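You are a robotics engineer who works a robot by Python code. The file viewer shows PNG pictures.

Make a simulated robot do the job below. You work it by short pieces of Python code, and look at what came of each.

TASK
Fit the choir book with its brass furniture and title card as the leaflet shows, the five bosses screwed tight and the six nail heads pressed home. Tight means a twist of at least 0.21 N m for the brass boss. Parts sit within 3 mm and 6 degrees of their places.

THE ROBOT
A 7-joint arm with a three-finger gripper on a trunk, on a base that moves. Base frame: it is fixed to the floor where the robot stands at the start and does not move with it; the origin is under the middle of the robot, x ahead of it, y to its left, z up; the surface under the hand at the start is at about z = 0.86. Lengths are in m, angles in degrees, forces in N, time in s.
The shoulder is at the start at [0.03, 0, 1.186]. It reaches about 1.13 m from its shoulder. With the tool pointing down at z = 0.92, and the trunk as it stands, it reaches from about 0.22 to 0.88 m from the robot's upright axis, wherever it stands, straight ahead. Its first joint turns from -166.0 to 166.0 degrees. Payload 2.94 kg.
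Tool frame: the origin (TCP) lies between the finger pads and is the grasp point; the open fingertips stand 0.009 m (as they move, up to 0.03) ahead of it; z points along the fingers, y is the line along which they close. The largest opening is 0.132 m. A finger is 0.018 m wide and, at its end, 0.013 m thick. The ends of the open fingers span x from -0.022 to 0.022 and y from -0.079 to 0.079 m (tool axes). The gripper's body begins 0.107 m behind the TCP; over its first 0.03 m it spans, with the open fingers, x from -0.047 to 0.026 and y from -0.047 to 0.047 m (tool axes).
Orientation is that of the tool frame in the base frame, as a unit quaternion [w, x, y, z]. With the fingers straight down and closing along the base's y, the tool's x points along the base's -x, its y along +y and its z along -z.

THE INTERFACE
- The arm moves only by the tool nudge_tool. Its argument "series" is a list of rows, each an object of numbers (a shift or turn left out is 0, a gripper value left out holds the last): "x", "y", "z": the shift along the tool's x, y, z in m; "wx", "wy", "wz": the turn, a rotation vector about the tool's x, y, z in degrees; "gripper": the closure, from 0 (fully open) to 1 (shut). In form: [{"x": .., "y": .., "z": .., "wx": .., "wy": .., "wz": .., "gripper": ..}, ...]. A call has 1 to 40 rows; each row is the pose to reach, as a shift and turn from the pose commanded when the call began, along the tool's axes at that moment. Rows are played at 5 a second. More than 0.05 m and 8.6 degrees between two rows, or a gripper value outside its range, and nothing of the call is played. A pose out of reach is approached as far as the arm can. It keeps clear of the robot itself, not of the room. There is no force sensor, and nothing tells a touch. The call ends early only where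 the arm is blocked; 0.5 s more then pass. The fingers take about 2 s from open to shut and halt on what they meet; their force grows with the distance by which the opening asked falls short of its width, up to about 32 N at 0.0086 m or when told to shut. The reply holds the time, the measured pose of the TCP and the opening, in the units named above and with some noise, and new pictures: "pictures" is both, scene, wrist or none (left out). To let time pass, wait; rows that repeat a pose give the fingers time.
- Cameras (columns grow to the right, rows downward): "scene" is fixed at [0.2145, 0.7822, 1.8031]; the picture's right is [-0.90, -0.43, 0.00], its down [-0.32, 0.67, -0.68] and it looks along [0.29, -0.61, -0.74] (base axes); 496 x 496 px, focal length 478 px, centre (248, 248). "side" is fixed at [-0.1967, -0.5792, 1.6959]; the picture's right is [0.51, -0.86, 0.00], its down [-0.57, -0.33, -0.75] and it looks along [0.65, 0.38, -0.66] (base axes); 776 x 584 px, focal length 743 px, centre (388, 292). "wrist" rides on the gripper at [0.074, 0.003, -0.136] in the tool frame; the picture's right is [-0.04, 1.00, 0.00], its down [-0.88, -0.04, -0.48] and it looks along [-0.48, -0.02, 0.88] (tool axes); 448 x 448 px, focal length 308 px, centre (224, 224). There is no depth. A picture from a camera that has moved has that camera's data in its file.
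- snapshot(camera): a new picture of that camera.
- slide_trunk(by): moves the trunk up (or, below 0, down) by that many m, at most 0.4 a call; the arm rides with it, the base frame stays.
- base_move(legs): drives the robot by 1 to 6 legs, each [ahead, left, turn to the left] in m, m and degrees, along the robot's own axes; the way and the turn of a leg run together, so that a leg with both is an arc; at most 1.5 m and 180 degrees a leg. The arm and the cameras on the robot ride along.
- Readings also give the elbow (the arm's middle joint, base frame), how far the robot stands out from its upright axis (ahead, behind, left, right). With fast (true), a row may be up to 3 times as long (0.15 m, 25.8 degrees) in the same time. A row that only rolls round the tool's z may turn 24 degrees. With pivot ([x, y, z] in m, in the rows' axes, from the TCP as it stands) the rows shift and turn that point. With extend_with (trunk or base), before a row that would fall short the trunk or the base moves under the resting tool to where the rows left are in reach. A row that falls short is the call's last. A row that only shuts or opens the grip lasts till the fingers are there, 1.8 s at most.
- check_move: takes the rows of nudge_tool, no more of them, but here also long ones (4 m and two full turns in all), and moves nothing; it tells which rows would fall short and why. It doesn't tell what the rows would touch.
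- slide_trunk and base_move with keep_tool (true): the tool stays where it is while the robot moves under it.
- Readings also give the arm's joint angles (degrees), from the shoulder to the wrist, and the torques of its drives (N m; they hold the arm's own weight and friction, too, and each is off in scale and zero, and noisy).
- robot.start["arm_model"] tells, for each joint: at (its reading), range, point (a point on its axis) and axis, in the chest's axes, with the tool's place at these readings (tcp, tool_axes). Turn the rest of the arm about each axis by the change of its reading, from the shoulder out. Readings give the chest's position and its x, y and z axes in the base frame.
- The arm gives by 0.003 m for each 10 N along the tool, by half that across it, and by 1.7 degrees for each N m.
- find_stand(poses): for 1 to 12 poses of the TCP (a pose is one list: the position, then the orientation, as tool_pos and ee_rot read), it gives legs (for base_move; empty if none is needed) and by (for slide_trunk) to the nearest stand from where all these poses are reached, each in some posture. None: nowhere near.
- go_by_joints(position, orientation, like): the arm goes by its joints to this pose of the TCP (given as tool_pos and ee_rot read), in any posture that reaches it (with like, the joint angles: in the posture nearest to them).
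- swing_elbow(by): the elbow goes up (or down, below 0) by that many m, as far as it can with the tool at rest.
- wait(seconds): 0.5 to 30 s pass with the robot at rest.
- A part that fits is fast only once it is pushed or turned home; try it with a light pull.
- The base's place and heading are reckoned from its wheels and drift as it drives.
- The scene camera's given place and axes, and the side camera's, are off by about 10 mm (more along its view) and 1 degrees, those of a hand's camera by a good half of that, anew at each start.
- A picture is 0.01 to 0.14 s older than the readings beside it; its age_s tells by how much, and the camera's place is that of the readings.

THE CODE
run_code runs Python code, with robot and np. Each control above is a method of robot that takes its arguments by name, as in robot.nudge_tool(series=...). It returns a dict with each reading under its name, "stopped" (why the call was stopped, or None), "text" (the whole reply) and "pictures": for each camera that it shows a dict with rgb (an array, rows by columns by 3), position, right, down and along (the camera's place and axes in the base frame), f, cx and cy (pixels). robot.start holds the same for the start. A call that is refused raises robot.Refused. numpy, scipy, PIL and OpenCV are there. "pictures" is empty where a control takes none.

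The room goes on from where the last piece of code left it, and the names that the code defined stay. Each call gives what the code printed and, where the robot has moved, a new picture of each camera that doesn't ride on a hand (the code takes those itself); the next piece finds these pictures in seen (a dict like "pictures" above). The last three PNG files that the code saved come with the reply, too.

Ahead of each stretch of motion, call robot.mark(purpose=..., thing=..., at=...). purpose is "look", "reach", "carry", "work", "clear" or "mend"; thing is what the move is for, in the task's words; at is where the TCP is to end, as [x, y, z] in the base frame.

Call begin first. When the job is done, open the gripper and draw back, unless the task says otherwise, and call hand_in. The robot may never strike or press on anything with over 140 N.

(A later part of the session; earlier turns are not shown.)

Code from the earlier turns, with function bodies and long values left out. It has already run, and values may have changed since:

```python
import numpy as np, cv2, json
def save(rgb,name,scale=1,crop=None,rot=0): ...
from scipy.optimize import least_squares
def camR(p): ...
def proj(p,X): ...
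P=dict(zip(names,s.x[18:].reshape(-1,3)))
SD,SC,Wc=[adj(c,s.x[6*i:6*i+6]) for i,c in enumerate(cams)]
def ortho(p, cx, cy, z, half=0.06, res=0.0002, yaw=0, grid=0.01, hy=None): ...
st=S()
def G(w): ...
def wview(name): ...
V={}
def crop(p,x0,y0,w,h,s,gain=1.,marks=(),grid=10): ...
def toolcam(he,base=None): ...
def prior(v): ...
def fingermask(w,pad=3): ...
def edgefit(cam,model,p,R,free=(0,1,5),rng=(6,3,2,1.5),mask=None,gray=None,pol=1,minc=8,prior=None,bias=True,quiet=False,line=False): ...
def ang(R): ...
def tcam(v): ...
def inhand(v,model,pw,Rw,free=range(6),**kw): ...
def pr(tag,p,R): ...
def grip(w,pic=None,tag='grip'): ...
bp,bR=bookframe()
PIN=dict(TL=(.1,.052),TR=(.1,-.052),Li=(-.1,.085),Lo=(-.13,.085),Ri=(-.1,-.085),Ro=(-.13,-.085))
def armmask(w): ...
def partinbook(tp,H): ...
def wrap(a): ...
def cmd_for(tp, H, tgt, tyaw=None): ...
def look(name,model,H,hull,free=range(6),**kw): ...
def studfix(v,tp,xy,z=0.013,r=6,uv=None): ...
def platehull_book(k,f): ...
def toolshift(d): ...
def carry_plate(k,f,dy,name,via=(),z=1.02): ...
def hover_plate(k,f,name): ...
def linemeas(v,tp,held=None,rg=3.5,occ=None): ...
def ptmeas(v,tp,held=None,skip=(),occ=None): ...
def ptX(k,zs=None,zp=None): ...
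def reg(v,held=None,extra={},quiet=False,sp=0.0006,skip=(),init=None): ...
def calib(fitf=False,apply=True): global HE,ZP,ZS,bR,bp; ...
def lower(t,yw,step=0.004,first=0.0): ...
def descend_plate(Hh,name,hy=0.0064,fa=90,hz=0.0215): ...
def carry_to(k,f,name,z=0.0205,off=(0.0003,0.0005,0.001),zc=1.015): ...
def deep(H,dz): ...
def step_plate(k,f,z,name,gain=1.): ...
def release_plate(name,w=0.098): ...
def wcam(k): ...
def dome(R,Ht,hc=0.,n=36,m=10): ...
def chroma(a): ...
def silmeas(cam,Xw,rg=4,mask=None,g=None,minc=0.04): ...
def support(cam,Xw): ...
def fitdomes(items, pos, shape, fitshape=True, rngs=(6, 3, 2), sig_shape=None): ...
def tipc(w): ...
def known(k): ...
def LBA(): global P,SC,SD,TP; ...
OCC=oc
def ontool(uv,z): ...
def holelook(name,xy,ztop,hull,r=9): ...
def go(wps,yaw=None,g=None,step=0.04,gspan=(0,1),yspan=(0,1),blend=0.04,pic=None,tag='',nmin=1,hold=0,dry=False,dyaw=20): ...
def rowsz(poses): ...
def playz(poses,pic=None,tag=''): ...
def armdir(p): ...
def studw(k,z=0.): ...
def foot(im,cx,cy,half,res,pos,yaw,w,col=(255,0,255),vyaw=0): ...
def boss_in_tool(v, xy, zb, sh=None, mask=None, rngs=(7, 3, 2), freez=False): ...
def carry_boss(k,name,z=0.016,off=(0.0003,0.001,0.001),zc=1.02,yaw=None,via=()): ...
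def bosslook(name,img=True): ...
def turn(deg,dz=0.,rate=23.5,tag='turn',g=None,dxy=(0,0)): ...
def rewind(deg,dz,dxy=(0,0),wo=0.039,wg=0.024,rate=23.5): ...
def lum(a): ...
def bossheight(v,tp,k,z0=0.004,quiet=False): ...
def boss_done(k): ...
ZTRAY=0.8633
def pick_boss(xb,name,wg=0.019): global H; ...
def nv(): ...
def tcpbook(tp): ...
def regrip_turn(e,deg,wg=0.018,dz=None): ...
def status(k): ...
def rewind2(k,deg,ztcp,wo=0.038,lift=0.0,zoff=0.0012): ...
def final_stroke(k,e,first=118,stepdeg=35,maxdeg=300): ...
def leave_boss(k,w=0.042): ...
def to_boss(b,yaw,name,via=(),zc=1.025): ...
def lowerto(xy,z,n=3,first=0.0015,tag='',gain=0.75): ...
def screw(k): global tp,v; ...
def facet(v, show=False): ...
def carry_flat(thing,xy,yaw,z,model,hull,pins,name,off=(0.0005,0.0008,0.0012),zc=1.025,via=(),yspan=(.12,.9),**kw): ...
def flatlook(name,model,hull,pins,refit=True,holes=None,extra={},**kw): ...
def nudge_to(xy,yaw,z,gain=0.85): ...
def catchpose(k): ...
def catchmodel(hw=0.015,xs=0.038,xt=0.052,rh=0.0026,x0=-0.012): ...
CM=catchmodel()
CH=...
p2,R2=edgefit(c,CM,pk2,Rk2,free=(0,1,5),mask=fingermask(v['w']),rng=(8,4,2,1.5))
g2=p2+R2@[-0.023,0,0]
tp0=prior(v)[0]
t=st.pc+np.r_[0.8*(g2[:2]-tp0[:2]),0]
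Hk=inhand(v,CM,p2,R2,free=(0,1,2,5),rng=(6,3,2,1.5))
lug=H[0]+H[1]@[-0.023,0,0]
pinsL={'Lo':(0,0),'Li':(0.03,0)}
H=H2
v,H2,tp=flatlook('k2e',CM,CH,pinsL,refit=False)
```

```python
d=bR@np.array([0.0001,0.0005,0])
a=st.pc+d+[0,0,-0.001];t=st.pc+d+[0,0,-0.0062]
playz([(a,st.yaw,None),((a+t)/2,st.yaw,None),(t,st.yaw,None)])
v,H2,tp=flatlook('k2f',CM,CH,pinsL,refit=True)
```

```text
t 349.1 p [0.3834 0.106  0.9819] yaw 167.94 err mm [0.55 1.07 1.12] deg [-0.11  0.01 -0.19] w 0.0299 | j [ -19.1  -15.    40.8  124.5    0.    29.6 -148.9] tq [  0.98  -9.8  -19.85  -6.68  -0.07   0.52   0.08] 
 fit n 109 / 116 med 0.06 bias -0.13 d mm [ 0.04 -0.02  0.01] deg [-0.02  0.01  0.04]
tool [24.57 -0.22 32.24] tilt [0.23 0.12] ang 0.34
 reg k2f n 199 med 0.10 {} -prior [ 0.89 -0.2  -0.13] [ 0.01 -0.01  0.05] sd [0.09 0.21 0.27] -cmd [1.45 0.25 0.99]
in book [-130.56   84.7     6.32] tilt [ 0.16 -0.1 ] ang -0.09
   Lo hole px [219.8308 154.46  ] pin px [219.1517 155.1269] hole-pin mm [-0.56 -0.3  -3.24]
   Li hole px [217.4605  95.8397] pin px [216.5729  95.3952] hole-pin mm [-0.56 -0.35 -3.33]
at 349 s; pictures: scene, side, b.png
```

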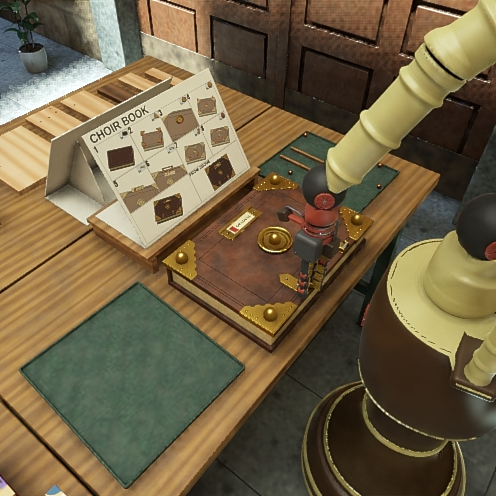

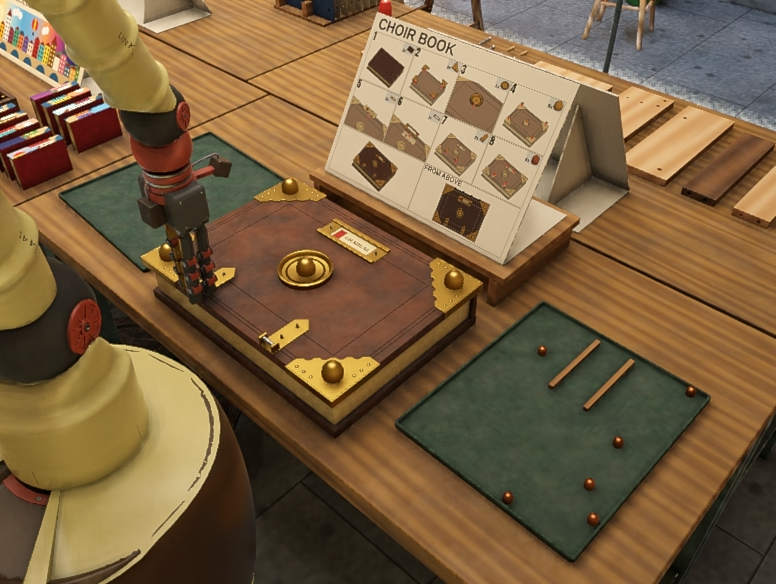

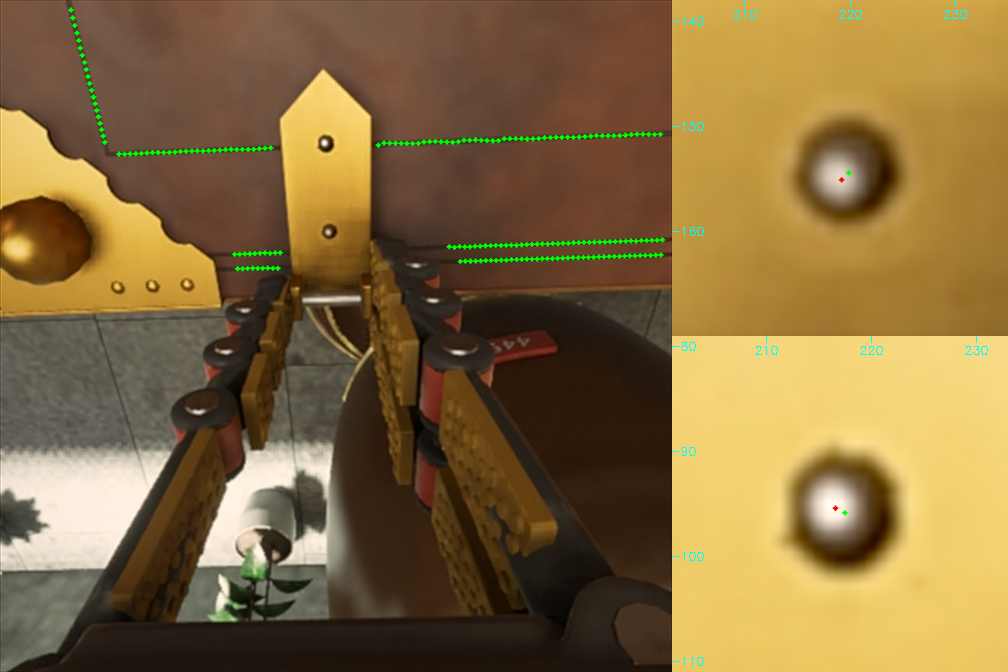

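```python
H=H2
t=st.pc+bR@np.array([0.0002,0.0001,0])+[0,0,-0.0043]
go([t],step=0.003)
v,H2,tp=flatlook('k2g',CM,CH,pinsL,refit=True)
print({k:np.round(P[k],4) for k in P if k.startswith('n')})
NP0={'n1':(0.615,-0.376),'n2':(0.648,-0.596),'n3':(0.503,-0.532),'n4':(0.419,-0.520),'n5':(0.371,-0.541),'n6':(0.345,-0.436)}
for n,xy in NP0.items():
    L=[]
    for k,vv in V.items():
        try: c=wcam(k)
        except Exception as e: continue
        X=np.r_[xy,0.871];dep=((X-c['position'])@camR(c))[2]
        if dep<0.05 or dep>0.34: continue
        u=proj(c,X)
        if (u<15).any() or (u>433).any() or armmask(vv['w'])[int(u[1]),int(u[0])]: continue
        L.append((k,round(dep,3)))
    print(n,L)
```

```text
t 349.7 p [0.384  0.1057 0.9778] yaw 167.94 err mm [0.93 0.71 1.32] deg [-0.11  0.01 -0.19] w 0.0299 | j [ -19.3  -14.6   41.1  124.3   -0.2   29.1 -148.6] tq [  0.38 -10.23 -19.97  -6.56  -0.04   0.08  -0.06] 
 fit n 109 / 116 med 0.08 bias -0.18 d mm [-0.01  0.04 -0.06] deg [ 0.    0.04 -0.05]
tool [24.57 -0.18 32.18] tilt [0.19 0.13] ang 0.29
 reg k2g n 189 med 0.10 {} -prior [ 0.1  -0.08  0.32] [-0.    0.01 -0.01] sd [0.08 0.22 0.28] -cmd [1.31 0.87 1.84]
in book [-130.61   85.26    2.94] tilt [ 0.09 -0.01] ang -0.10
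   Lo hole px [219.896 154.502] pin px [220.2082 156.8038] hole-pin mm [-0.61  0.26 -6.62]
   Li hole px [217.4761  95.8718] pin px [217.6147  96.0072] hole-pin mm [-0.61  0.21 -6.67]
{'n1': array([ 0.6153, -0.3771,  0.8686]), 'n2': array([ 0.6493, -0.5962,  0.8691]), 'n3': array([ 0.5057, -0.5327,  0.8678]), 'n4': array([ 0.4204, -0.5213,  0.8676]), 'n5': array([ 0.3732, -0.5421,  0.8677]), 'n6': array([ 0.3466, -0.4377,  0.8681])}
n1 [('v8', np.float64(0.218)), ('v9', np.float64(0.209)), ('v10', np.float64(0.208)), ('w127', np.float64(0.231)), ('w129', np.float64(0.23)), ('w131', np.float64(0.23)), ('w133', np.float64(0.325)), ('w134', np.float64(0.324)), ('c1', np.float64(0.178)), ('c2', np.float64(0.138)), ('c3', np.float64(0.139)), ('f1', np.float64(0.182)), ('f2', np.float64(0.14)), ('f3', np.float64(0.14)), ('k1', np.float64(0.319))]
n2 [('f1', np.float64(0.278))]
n3 []
n4 [('v30', np.float64(0.235)), ('v31', np.float64(0.17)), ('v32', np.float64(0.17)), ('c1', np.float64(0.27)), ('c2', np.float64(0.231)), ('c3', np.float64(0.231))]
n5 [('v30', np.float64(0.215)), ('c1', np.float64(0.286))]
n6 []
at 350 s; pictures: scene, side, b.png
```

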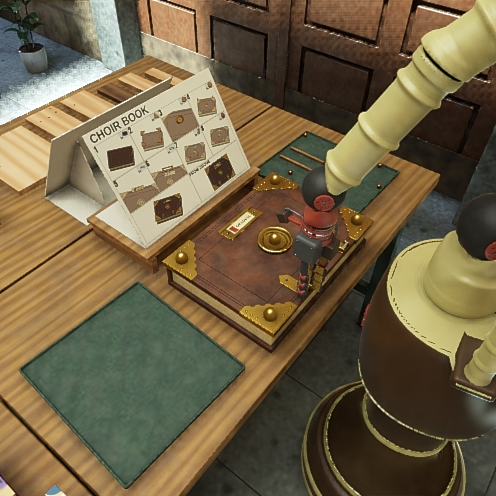

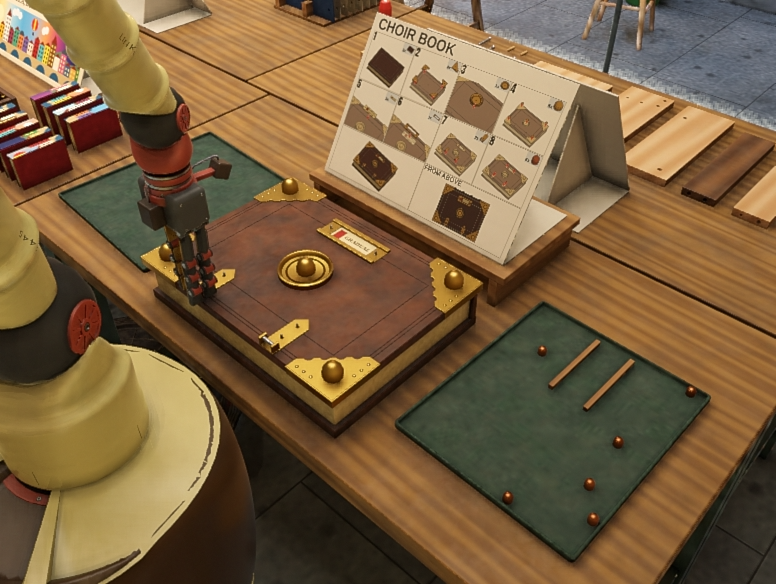

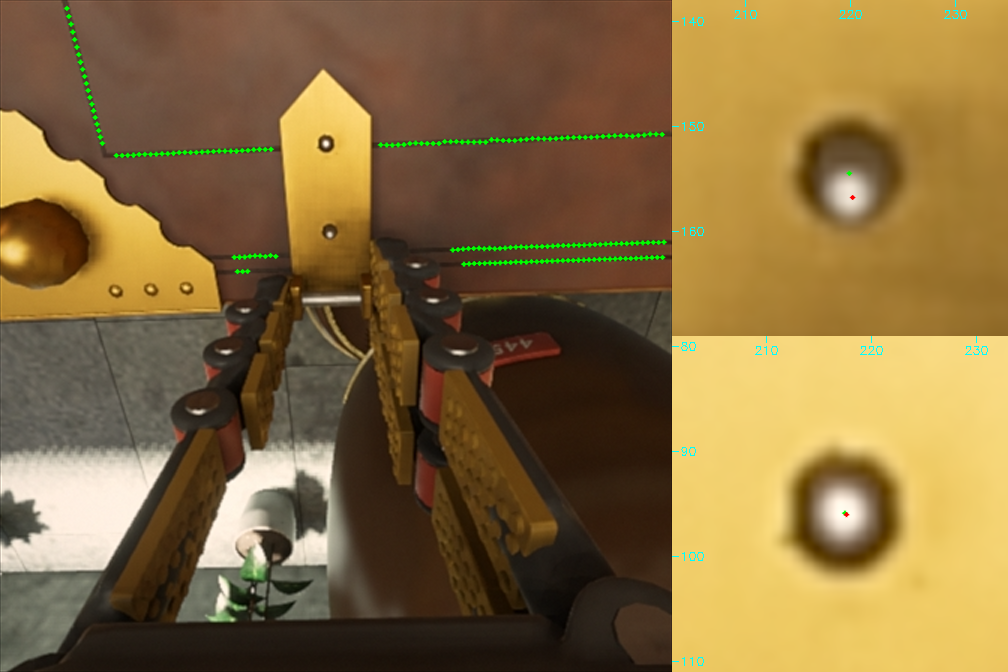

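```python
ims=[]
for k,n in (('c2','n1'),('f2','n1'),('c1','n1'),('v31','n4'),('k1','n1'),('c2','n4')):
    c=wcam(k);u=proj(c,np.r_[NP0[n],0.870]);print(k,u,np.round((np.r_[NP0[n],0.870]-c['position'])*1000))
    ims.append(crop(V[k],int(u[0])-24,int(u[1])-24,48,48,7,1.4))
save(np.vstack([np.hstack(ims[:3]),np.hstack(ims[3:])]),'a.png')
```

```text
c2 [244.3005  23.9818] [  12.   10. -165.]
f2 [106.3434  34.542 ] [ -50.   24. -165.]
c1 [242.2608  30.4117] [  13.   10. -210.]
v31 [ 25.7533 197.2713] [  39. -124. -158.]
k1 [179.2372 364.7512] [ 272.  -86. -210.]
c2 [ 39.2776 329.3759] [-184. -134. -165.]
at 350 s; pictures: a.png
```

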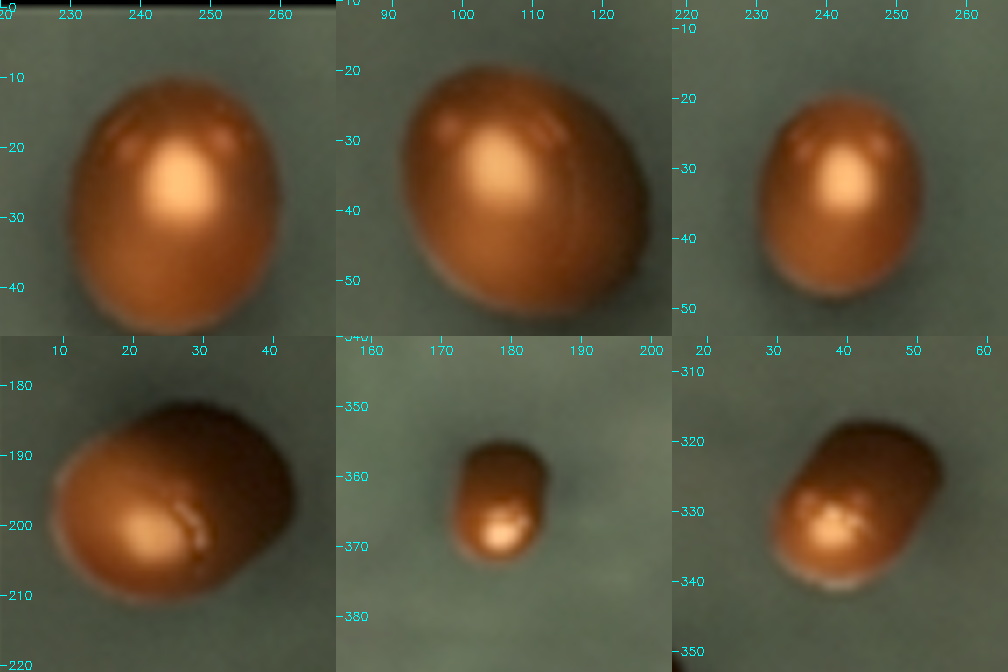

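```python
items=[]
for n,ks in (('n1',['c1','c2','c3','f1','f2','f3','k1','v9','w129']),('n4',['v30','v31','c1','c2','c3']),('n5',['v30','c1']),('n2',['f1'])):
    for k in ks: items.append((n,wcam(k),armmask(V[k]['w'])))
NPw,nsh=fitdomes(items,{k:P[k][:2]-0.0008 for k in NP0},[0.0065,0.015,0.008,ZTRAY],True,rngs=(5,3,2))
print(NPw)
sd=dict(SD,rgb=seen['side']['rgb']);sc=dict(SC,rgb=seen['scene']['rgb'])
NPs,_=fitdomes([(n,sd,None) for n in NP0],{k:P[k][:2]-0.0008 for k in NP0},list(nsh),False,rngs=(3,2,1.5))
print(NPs)
ims=[]
for n in NP0:
    u=proj(sd,np.r_[NPs[n],0.870]);ims.append(crop(sd,int(u[0])-25,int(u[1])-25,50,50,6.5,1.4,[tuple(q) for q in proj(sd,dome(*nsh[:3],n=8,m=3)+[*NPs[n],nsh[3]])]))
save(np.vstack([np.hstack(ims[:3]),np.hstack(ims[3:])]),'a.png')
im=ortho(sd,0.50,-0.44,0.8660,0.21,0.0004,grid=0.02);save(im,'b.png')
```

```text
domes n 510 med 0.52 shape [0.0066 0.0129 0.0047 0.8641]
{'n1': array([ 0.6146, -0.3773]), 'n2': array([ 0.648 , -0.5965]), 'n4': array([ 0.4193, -0.521 ]), 'n5': array([ 0.3721, -0.5406])}
 domes n 216 med 0.24 shape [0.0066 0.0129 0.0047 0.8641]
{'n1': array([ 0.6152, -0.3767]), 'n2': array([ 0.649 , -0.5956]), 'n3': array([ 0.5045, -0.532 ]), 'n4': array([ 0.4195, -0.5204]), 'n5': array([ 0.3722, -0.5414]), 'n6': array([ 0.3464, -0.4369])}
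at 350 s; pictures: a.png, b.png
```

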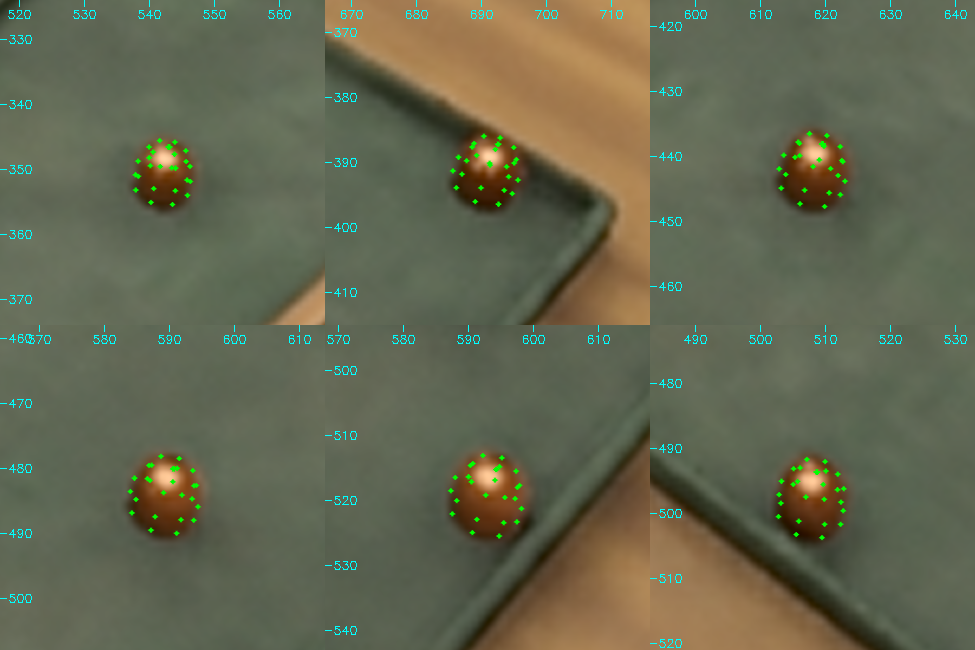

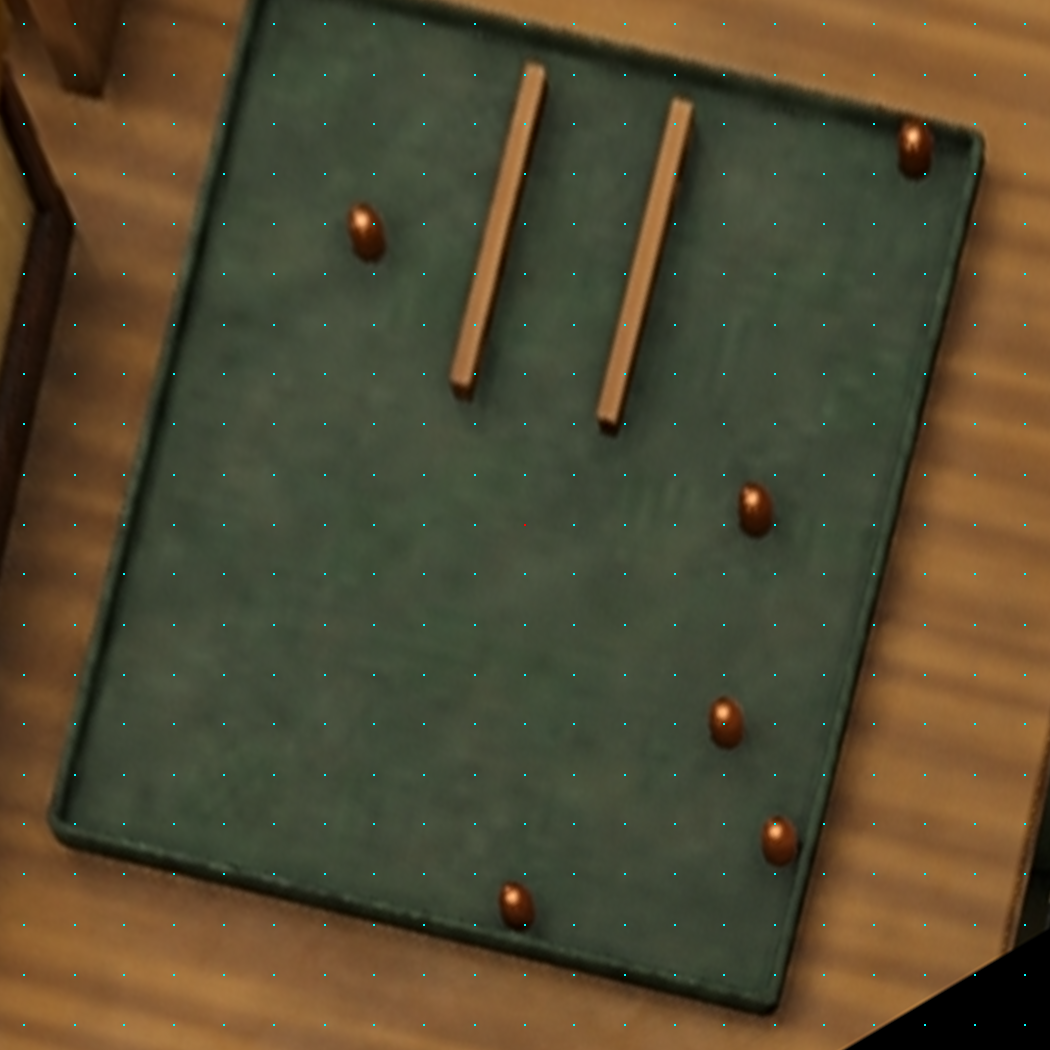

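```python
it2=[];pos={}
for n,ks in (('n1',['c1','c2','f1','f2','k1','v9','w129','w133']),('n4',['v30','v31','c1','c2']),('n5',['v30','c1']),('n2',['f1'])):
    for k in ks: it2.append((n+k,wcam(k),armmask(V[k]['w'])));pos[n+k]=NPw[n]
gl=lambda a: np.asarray(a).astype(np.float32)
ps,nsh=fitdomes(it2,pos,[0.0065,0.014,0.007,ZTRAY],True,rngs=(4,2,1.5))
ims=[]
for key,k in (('n1c2','c2'),('n1f2','f2'),('n1v9','v9'),('n4v31','v31'),('n1k1','k1'),('n4c2','c2')):
    c=wcam(k);D=dome(*nsh[:3])+[*ps[key],nsh[3]];u=proj(c,D);hull=cv2.convexHull(u.astype(np.float32))[:,0];m=u.mean(0)
    ims.append(crop(V[k],int(m[0])-24,int(m[1])-24,48,48,7,1.4,[tuple(q) for q in hull]))
save(np.vstack([np.hstack(ims[:3]),np.hstack(ims[3:])]),'a.png')
print([k for k in V][-30:])
```

```text
domes n 483 med 0.18 shape [0.006  0.0111 0.0066 0.8793]
['w146', 'w147', 'c1', 'c2', 'c3', 'c4', 'c5', 'c6', 'c7', 'f1', 'f2', 'f3', 'f4', 'f5', 'f6', 'f7', 'k1', 'k1b', 'k1c', 'k1d', 'k1e', 'k1f', 'k1g', 'k2', 'k2b', 'k2c', 'k2d', 'k2e', 'k2f', 'k2g']
at 350 s; pictures: a.png
```

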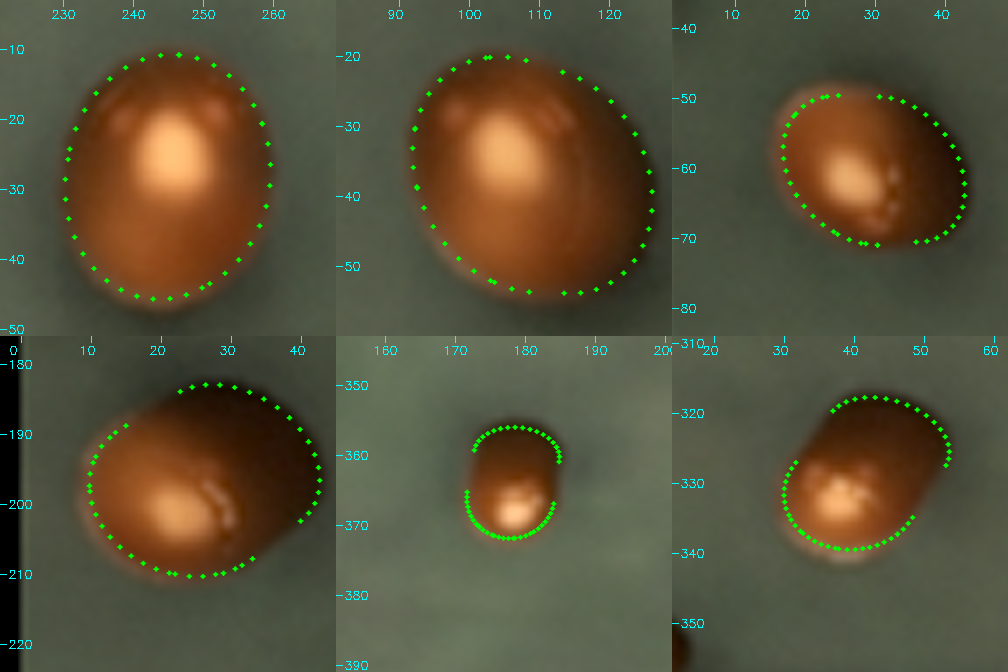

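```python
def fnail(a):
    a=np.asarray(a).astype(np.float32);return np.tanh((a[...,0]-a[...,1]-2)/14)*0.5
def fitn(items,pos,shape,z0,fitshape=True,rngs=(4,2,1.5),feat=fnail,minc=0.04):
    nm=sorted(set(i[0] for i in items));x=np.r_[np.ravel([pos[k][:2] for k in nm]),shape];n=2*len(nm)
    def mod(x,k): i=nm.index(k);return dome(*x[n:n+3])+[x[2*i],x[2*i+1],z0]
    for rg in rngs:
        ms=[silmeas(c,mod(x,k),rg,m,g=feat(c['rgb']),minc=minc) for k,c,m in items]
        def res(y):
            z=y if fitshape else np.r_[y,x[n:]]
            return np.concatenate([(support(c,mod(z,k))-h)[ok] for (k,c,m),(ok,h,e) in zip(items,ms)])/0.4
        so=least_squares(res,x if fitshape else x[:n],loss='soft_l1',x_scale=1e-3,diff_step=1e-5);x=so.x if fitshape else np.r_[so.x,x[n:]]
    st.dbg=[(*q,(0,255,0)) for q in ms[-1][2][ms[-1][0]]]
    print(' nails n',len(so.fun),'med %.2f'%(np.median(np.abs(so.fun))*.4),'shape',x[n:]*1000)
    return {k:x[2*i:2*i+2] for i,k in enumerate(nm)},x[n:]
ps,nsh=fitn(it2,pos,[0.0066,0.0135,0.008],ZTRAY)
ims=[]
for key,k in (('n1c2','c2'),('n1f2','f2'),('n1v9','v9'),('n4v31','v31'),('n1k1','k1'),('n4c2','c2')):
    c=wcam(k);D=dome(*nsh[:3])+[*ps[key],ZTRAY];u=proj(c,D);hull=cv2.convexHull(u.astype(np.float32))[:,0];m=u.mean(0)
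    ims.append(crop(V[k],int(m[0])-24,int(m[1])-24,48,48,7,1.4,[tuple(q) for q in hull]))
save(np.vstack([np.hstack(ims[:3]),np.hstack(ims[3:])]),'a.png')
c=wcam('f1');print(P.keys())
save(np.hstack([crop(V['f1'],0,0,448,448,1.5,1,grid=0),crop(V['f7'],0,0,448,448,1.5,1,grid=0)]),'b.png')
ims=[]
for k,pp,RR in (('k1b',None,None),('k2b',None,None),('k2',None,None)):
    vv=V[k];h0=(np.array([-0.024,0,0.0328]),np.diag([-1.,1,-1])) if k=='k1b' else (np.array([0.0236,0,0.0323 if k=='k2b' else 0.079]),np.diag([1.,-1,-1]))
    h=edgefit(tcam(vv),CM,*h0,free=(0,1,2,5),mask=fingermask(vv['w']),rng=(6,3,2,1.5));mk=[]
    for y in(-0.011,0.011):
        for a in np.radians(np.arange(0,360,45)): mk.append((*proj(toolcam(HE),h[0]+h[1]@[-0.023+0.002*np.cos(a),y*0.6,0.007+0.002*np.sin(a)]),(255,0,0)))
    for x in (-0.030,-0.016):
        for y in (-0.015,-0.011,0.011,0.015):
            for z,col in ((0,(0,255,0)),(0.012,(0,0,255))): mk.append((*proj(toolcam(HE),h[0]+h[1]@[x,y,z]),col))
    u=proj(toolcam(HE),h[0]+h[1]@[-0.023,0,0.006]);ims.append(crop(vv,int(u[0])-35,int(u[1])-22,70,44,9,1.3,mk))
save(np.vstack(ims),'c.png')
```

```text
nails n 481 med 0.21 shape [ 7.1384 13.7842  7.8301]
dict_keys(['B1', 'B2', 'B3', 'B4', 'B5', 'bFL', 'bFR', 'bNL', 'bNR', 'cB', 'cC', 'cD', 'cardL', 'cardR', 'dish', 'frL', 'frR', 'hA', 'hB', 'hC', 'hD', 'iFL', 'iFR', 'iNL', 'iNR', 'k1a', 'k1b', 'k2a', 'k2b', 'n1', 'n2', 'n3', 'n4', 'n5', 'n6', 'pLi', 'pLo', 'pRi', 'pRo', 'pTL', 'pTR', 'sC', 'sFL', 'sFR', 'sNL', 'sNR', 'tLfl', 'tLnl', 'tLnr', 'tRfl', 'tRfr', 'tRnl', 'tRnr', 'cA'])
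 fit n 115 / 116 med 0.07 bias 0.16 d mm [-0.27  0.25  0.6 ] deg [0.   0.   0.02]
 fit n 116 / 116 med 0.07 bias -0.03 d mm [ 0.02 -0.49  0.16] deg [ 0.    0.   -0.12]
 fit n 116 / 116 med 0.06 bias 0.06 d mm [-0.71  0.68  0.86] deg [ 0.    0.   -0.21]
at 350 s; pictures: a.png, b.png, c.png
```

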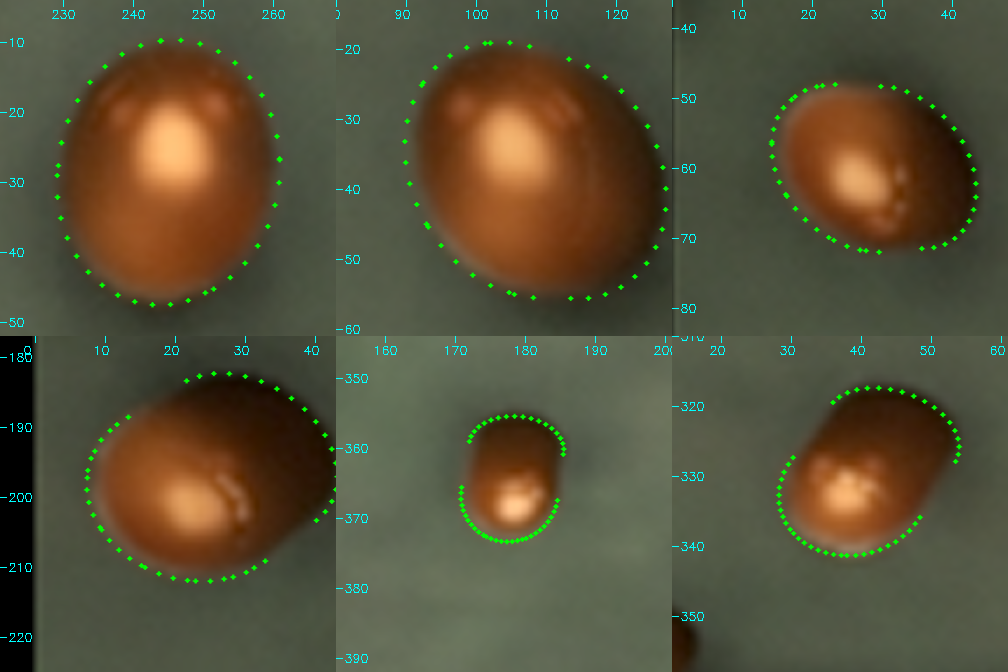

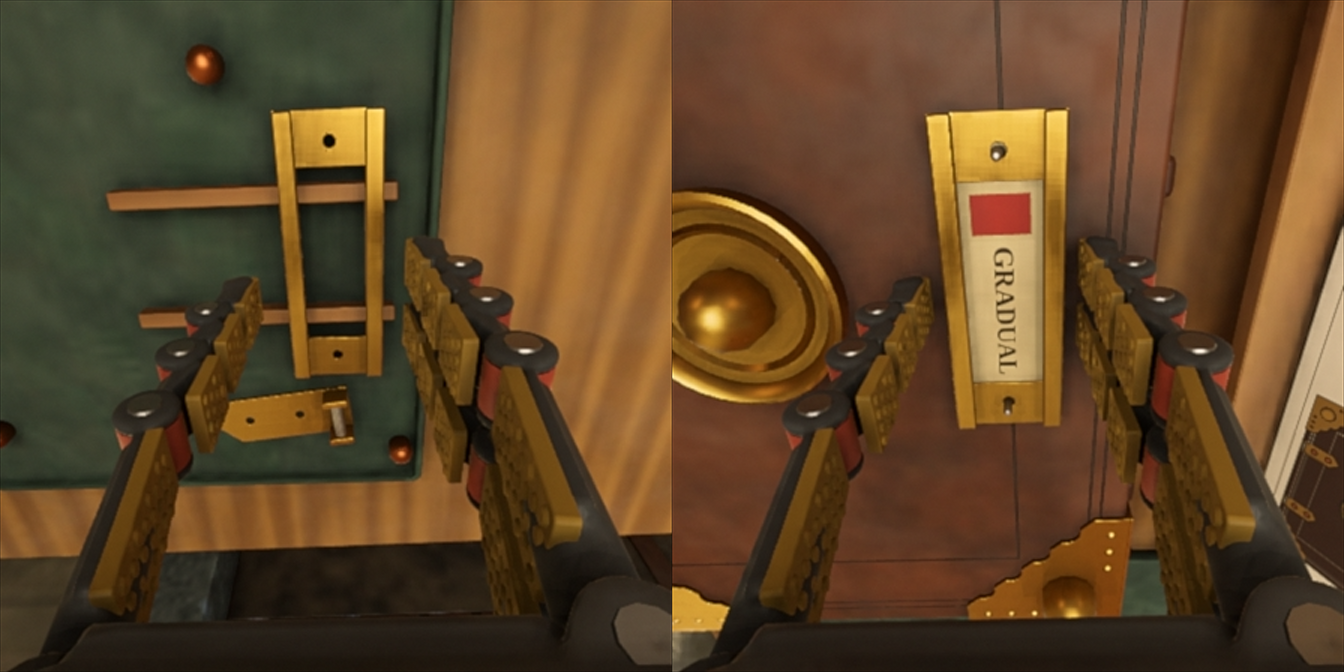

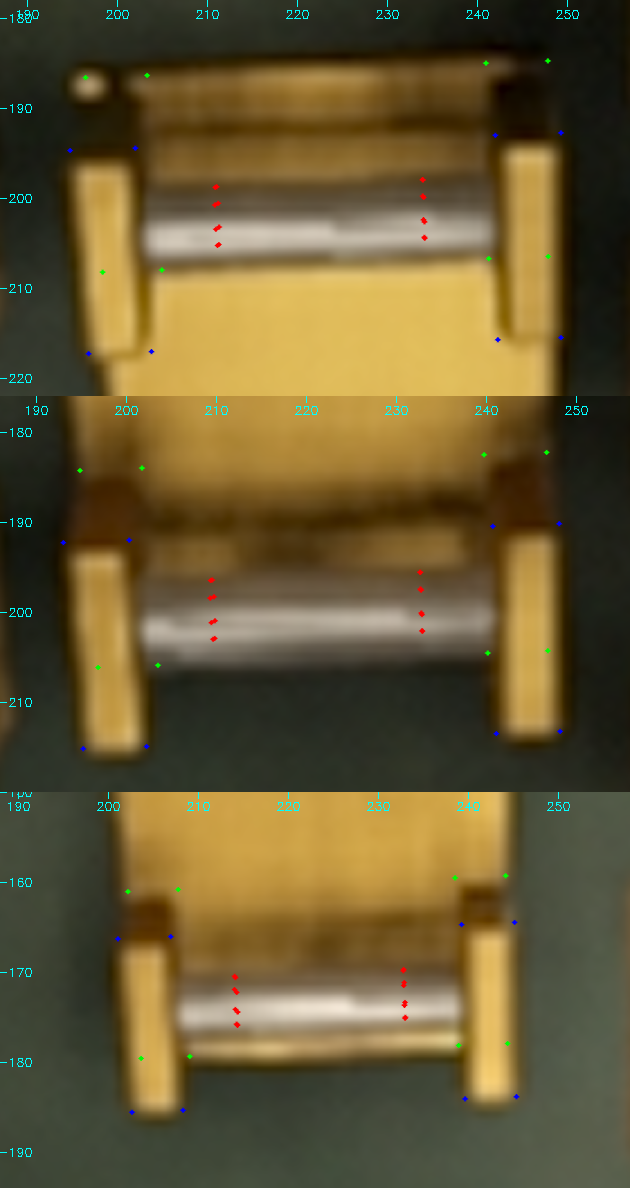

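```python
def sideprof(v,xpl,y0,y1,z0=0.0,z1=0.04,res=0.00006):
    ys=np.arange(y0,y1,res);zs=np.arange(z0,z1,res);Y,Z=np.meshgrid(ys,zs)
    uv=proj(toolcam(HE),np.stack([np.full_like(Y,xpl),Y,Z],-1))-0.5
    im=cv2.remap(np.asarray(v['rgb']).astype(np.float32),uv[...,0].astype(np.float32),uv[...,1].astype(np.float32),cv2.INTER_CUBIC)
    im=(255*(np.clip(im,0,255)/255)**(1/1.7)).astype(np.uint8).copy()
    s=np.sign(y0+y1)
    for b in (0,0.013):
        j=int((s*(v['w']/2+b)-y0)/res);im[::6,j]=(255,0,255)
    i=int((tipc(v['w'])-z0)/res);im[i,::6]=(255,0,255)
    i=int((tipc(v['w'])-0.01-z0)/res);im[i,::6]=(0,255,255)
    return im
ims=[]
for k in ('k2d','k1d'):
    vv=V[k];w=vv['w'];print(k,w)
    ims+= [sideprof(vv,0.009,-w/2-0.022,-w/2+0.004)]
vv=V['f7'];w=vv['w'];ims+=[sideprof(vv,0.009,-w/2-0.022,-w/2+0.004)]
save(np.hstack([i[:,:430] for i in ims]),'a.png')
ims=[]
for k in ('k2d','k1d','f7'):
    vv=V[k];w=vv['w'];ims+= [sideprof(vv,0.022,w/2-0.004,w/2+0.022)]
save(np.hstack([i[:,:430] for i in ims]),'b.png')
u=proj(SD,st.p+[0,0,-0.02]);a=crop(dict(rgb=seen['side']['rgb']),int(u[0])-35,int(u[1])-45,70,80,8,1.3)
u=proj(SC,st.p+[0,0,-0.02]);b=crop(dict(rgb=seen['scene']['rgb']),int(u[0])-30,int(u[1])-35,60,64,10,1.3)
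save(np.hstack([a,b]),'c.png')
```

```text
k2d 0.0299
k1d 0.0299
at 350 s; pictures: a.png, b.png, c.png
```

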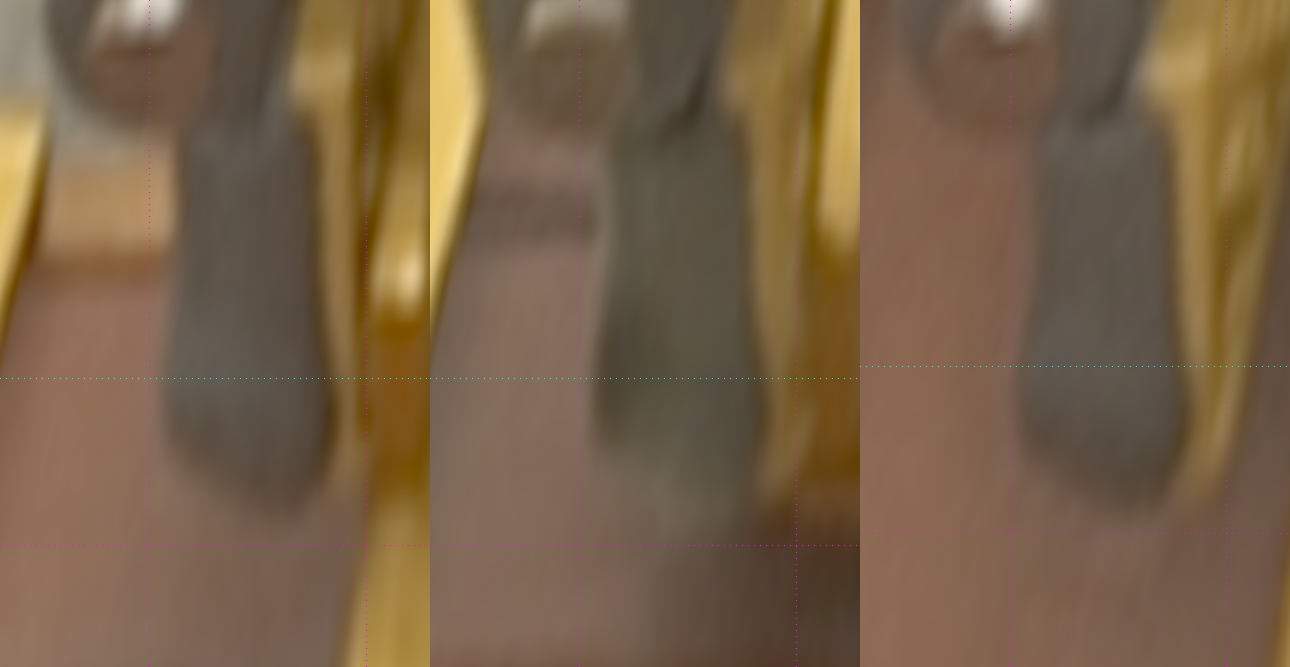

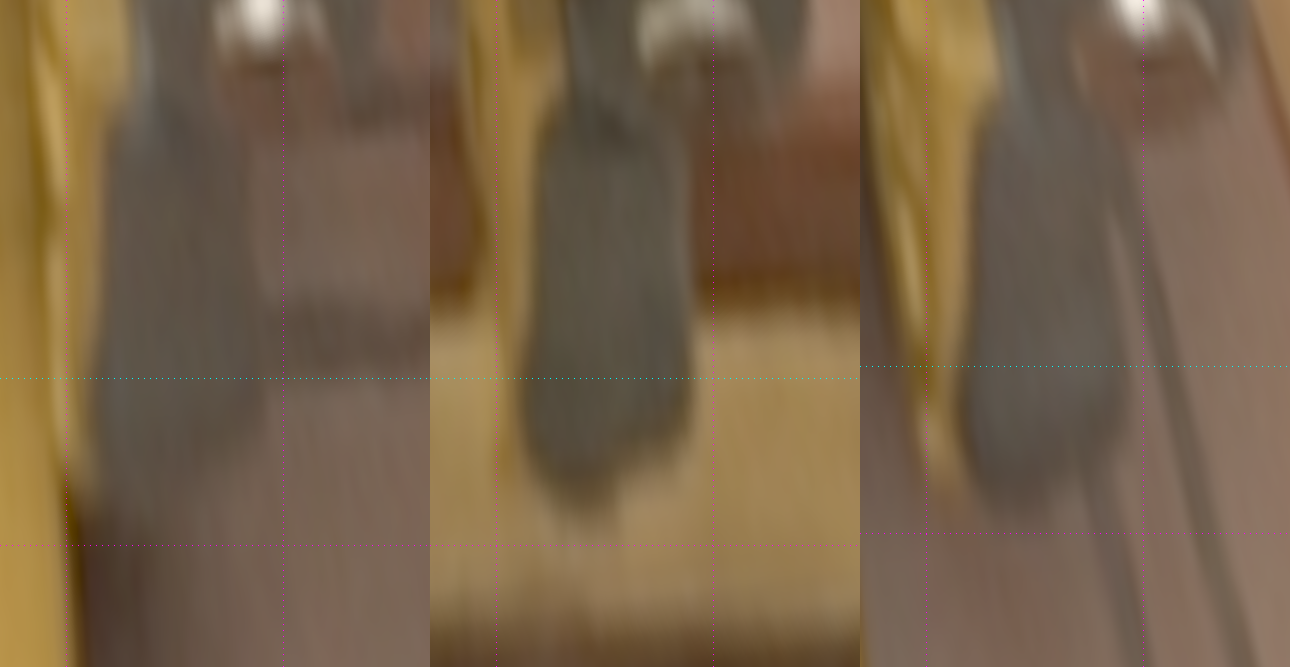

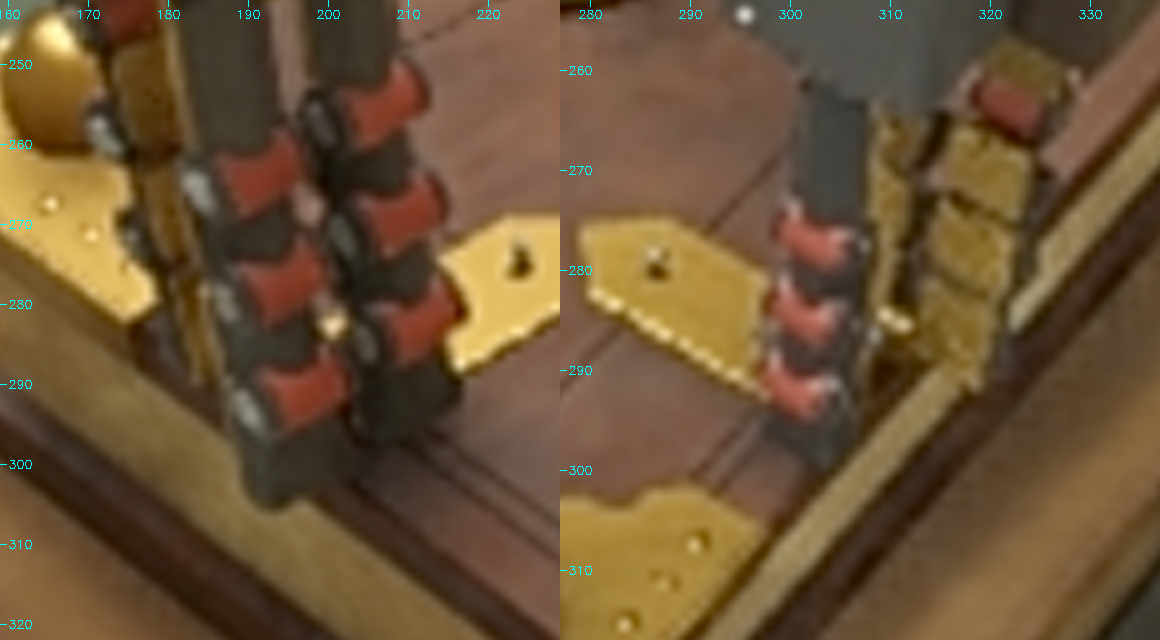

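```python
OCC.append(CH+[-0.130,0.085,0.0025])
NSH=[0.0070,0.0137,0.0078]
NXY={k:np.array(NPs[k])-[0.0004,0.0004] for k in NPs}
def gonail(n,yaw,via,w=0.026,z=0.934,gspan=(.25,.8),yspan=(.1,.92),rise=1.028):
    xy=NXY[n];t=np.r_[xy-[0.0006,0.0008],z]
    robot.mark(purpose='reach',thing='nail head',at=[float(xy[0]),float(xy[1]),0.898])
    w_=[np.r_[st.pc[:2],rise]]+list(via)+[np.r_[t[:2],z+0.04],t]
    go(w_,yaw=yaw,g=G(w),step=0.045,yspan=yspan,gspan=gspan,blend=0.035,dyaw=8.3)
    return looknail(n,n+'a')
def looknail(n,name,wfoot=None):
    v=wview(name);c=wcam(name)
    ps,_=fitn([(n,c,fingermask(v['w'],2))],{n:NXY[n]},NSH,ZTRAY,False,rngs=(7,3,2));NXY[n]=ps[n]
    p,R=prior(v);q=R.T@(np.r_[ps[n],ZTRAY]-p);print('nail',ps[n],'in tool',np.round(q*1000,2),'tips above tray %.1f'%((q[2]-tipc(v['w']))*1000))
    a=crop(v,112,100,224,224,3,1.2,st.dbg,grid=0)
    im=ortho(c,*ps[n],ZTRAY+0.002,0.0336,0.0001);im=foot(im,*ps[n],0.0336,0.0001,ps[n],st.yaw,wfoot or v['w'])
    save(np.hstack([a,im[:672,:672]]) if im.shape[0]>=672 else np.hstack([a[:im.shape[0]],im]),'a.png')
    return v,q
robot.mark(purpose='clear',thing='catch plate',at=[float(st.pc[0]),float(st.pc[1]),1.02])
grip(0.042)
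v,q=gonail('n1',77.75,[np.r_[0.57,-0.30,1.022]])
```

```text
grip t 350.7 p [0.3838 0.105  0.9784] yaw 167.95 err mm [0.73 0.01 1.92] deg [-0.34  0.04 -0.18] w 0.042 | j [ -19.2  -14.6   41.1  124.3   -0.2   29.1 -148.7] tq [  0.89  -9.63 -19.69  -6.69  -0.03   0.14  -0.04] 
 t 354.8 p [ 0.6148 -0.3735  0.9348] yaw 77.66 err mm [0.6  4.42 0.8 ] deg [-0.02 -0.16 -0.09] w 0.0259 | j [  35.1   29.2   29.3   75.9    0.1   45.1 -113. ] tq [  1.17 -26.73 -28.22  -8.73  -0.03   0.08  -0.07] 
 nails n 36 med 0.18 shape [ 7.  13.7  7.8]
nail [ 0.6151 -0.3765] in tool [ 1.67 -0.71 71.54] tips above tray 38.9
at 355 s; pictures: scene, side, a.png
```

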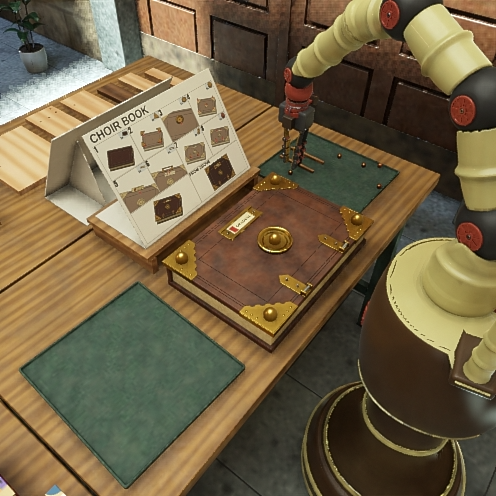

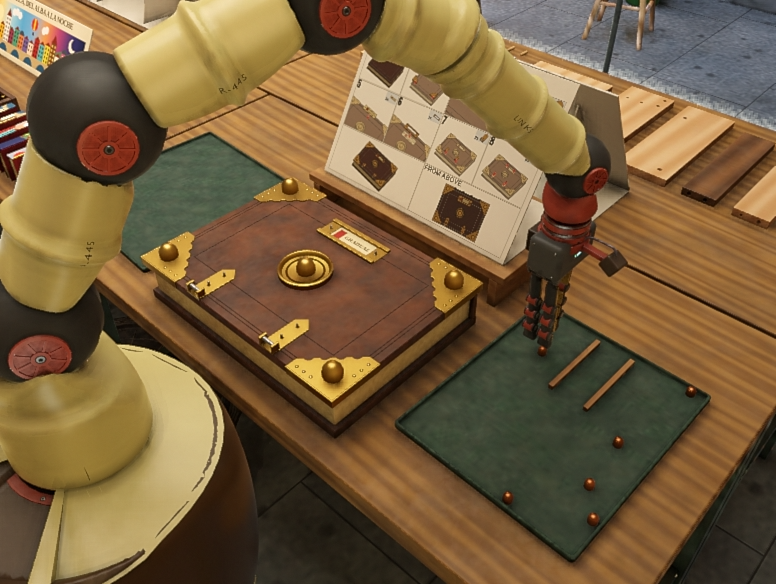

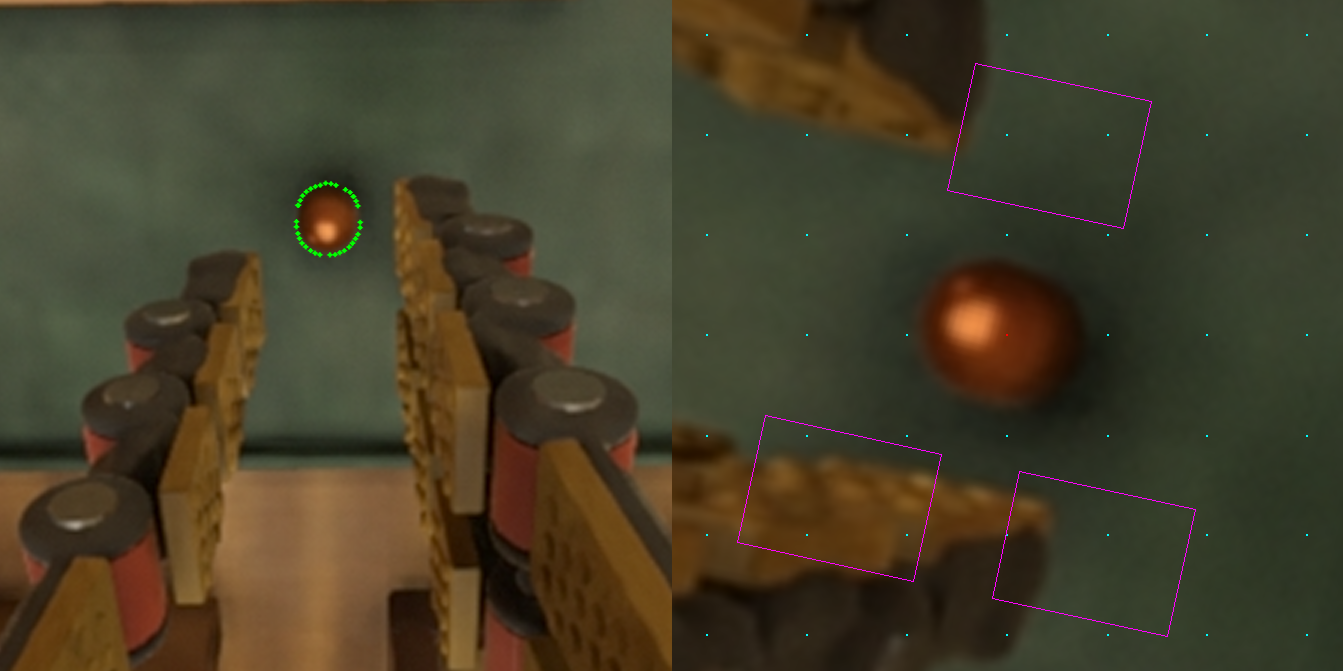

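```python
print([ (w,round(tipc(w)*1000,2)) for w in (0,0.005,0.0125,0.02,0.026)])
def downnail(n,q,h=0.0023,gain=0.7,wn=None):
    d=st.Rc@np.array([gain*q[0],gain*(q[1]-0.0005),q[2]-tipc(0.0125)-h]);t=st.pc+d;print('d',np.round(d*1000,2))
    robot.mark(purpose='reach',thing='nail head',at=[float(x) for x in t])
    a=np.r_[t[:2],st.pc[2]+0.45*d[2]];b=np.r_[t[:2],st.pc[2]+0.8*d[2]]
    playz([(a,st.yaw,None),(b,st.yaw,None),(t,st.yaw,None)])
    return looknail(n,n+'b')
v,q=downnail('n1',q)
```

```text
[(0, np.float64(30.26)), (0.005, np.float64(30.92)), (0.0125, np.float64(31.73)), (0.02, np.float64(32.31)), (0.026, np.float64(32.61))]
d [  0.58  -1.32 -37.51]
 t 356.5 p [ 0.6134 -0.3777  0.8972] yaw 77.66 err mm [-1.38  1.54  0.71] deg [-0.02 -0.16 -0.09] w 0.0259 | j [  35.4   32.3   30.4   74.6    0.2   42.3 -113.3] tq [  1.21 -26.82 -28.28  -8.39   0.     0.21  -0.08] 
 nails n 36 med 0.15 shape [ 7.  13.7  7.8]
nail [ 0.6139 -0.376 ] in tool [-2.03  0.07 34.11] tips above tray 1.5
at 356 s; pictures: scene, side, a.png
```

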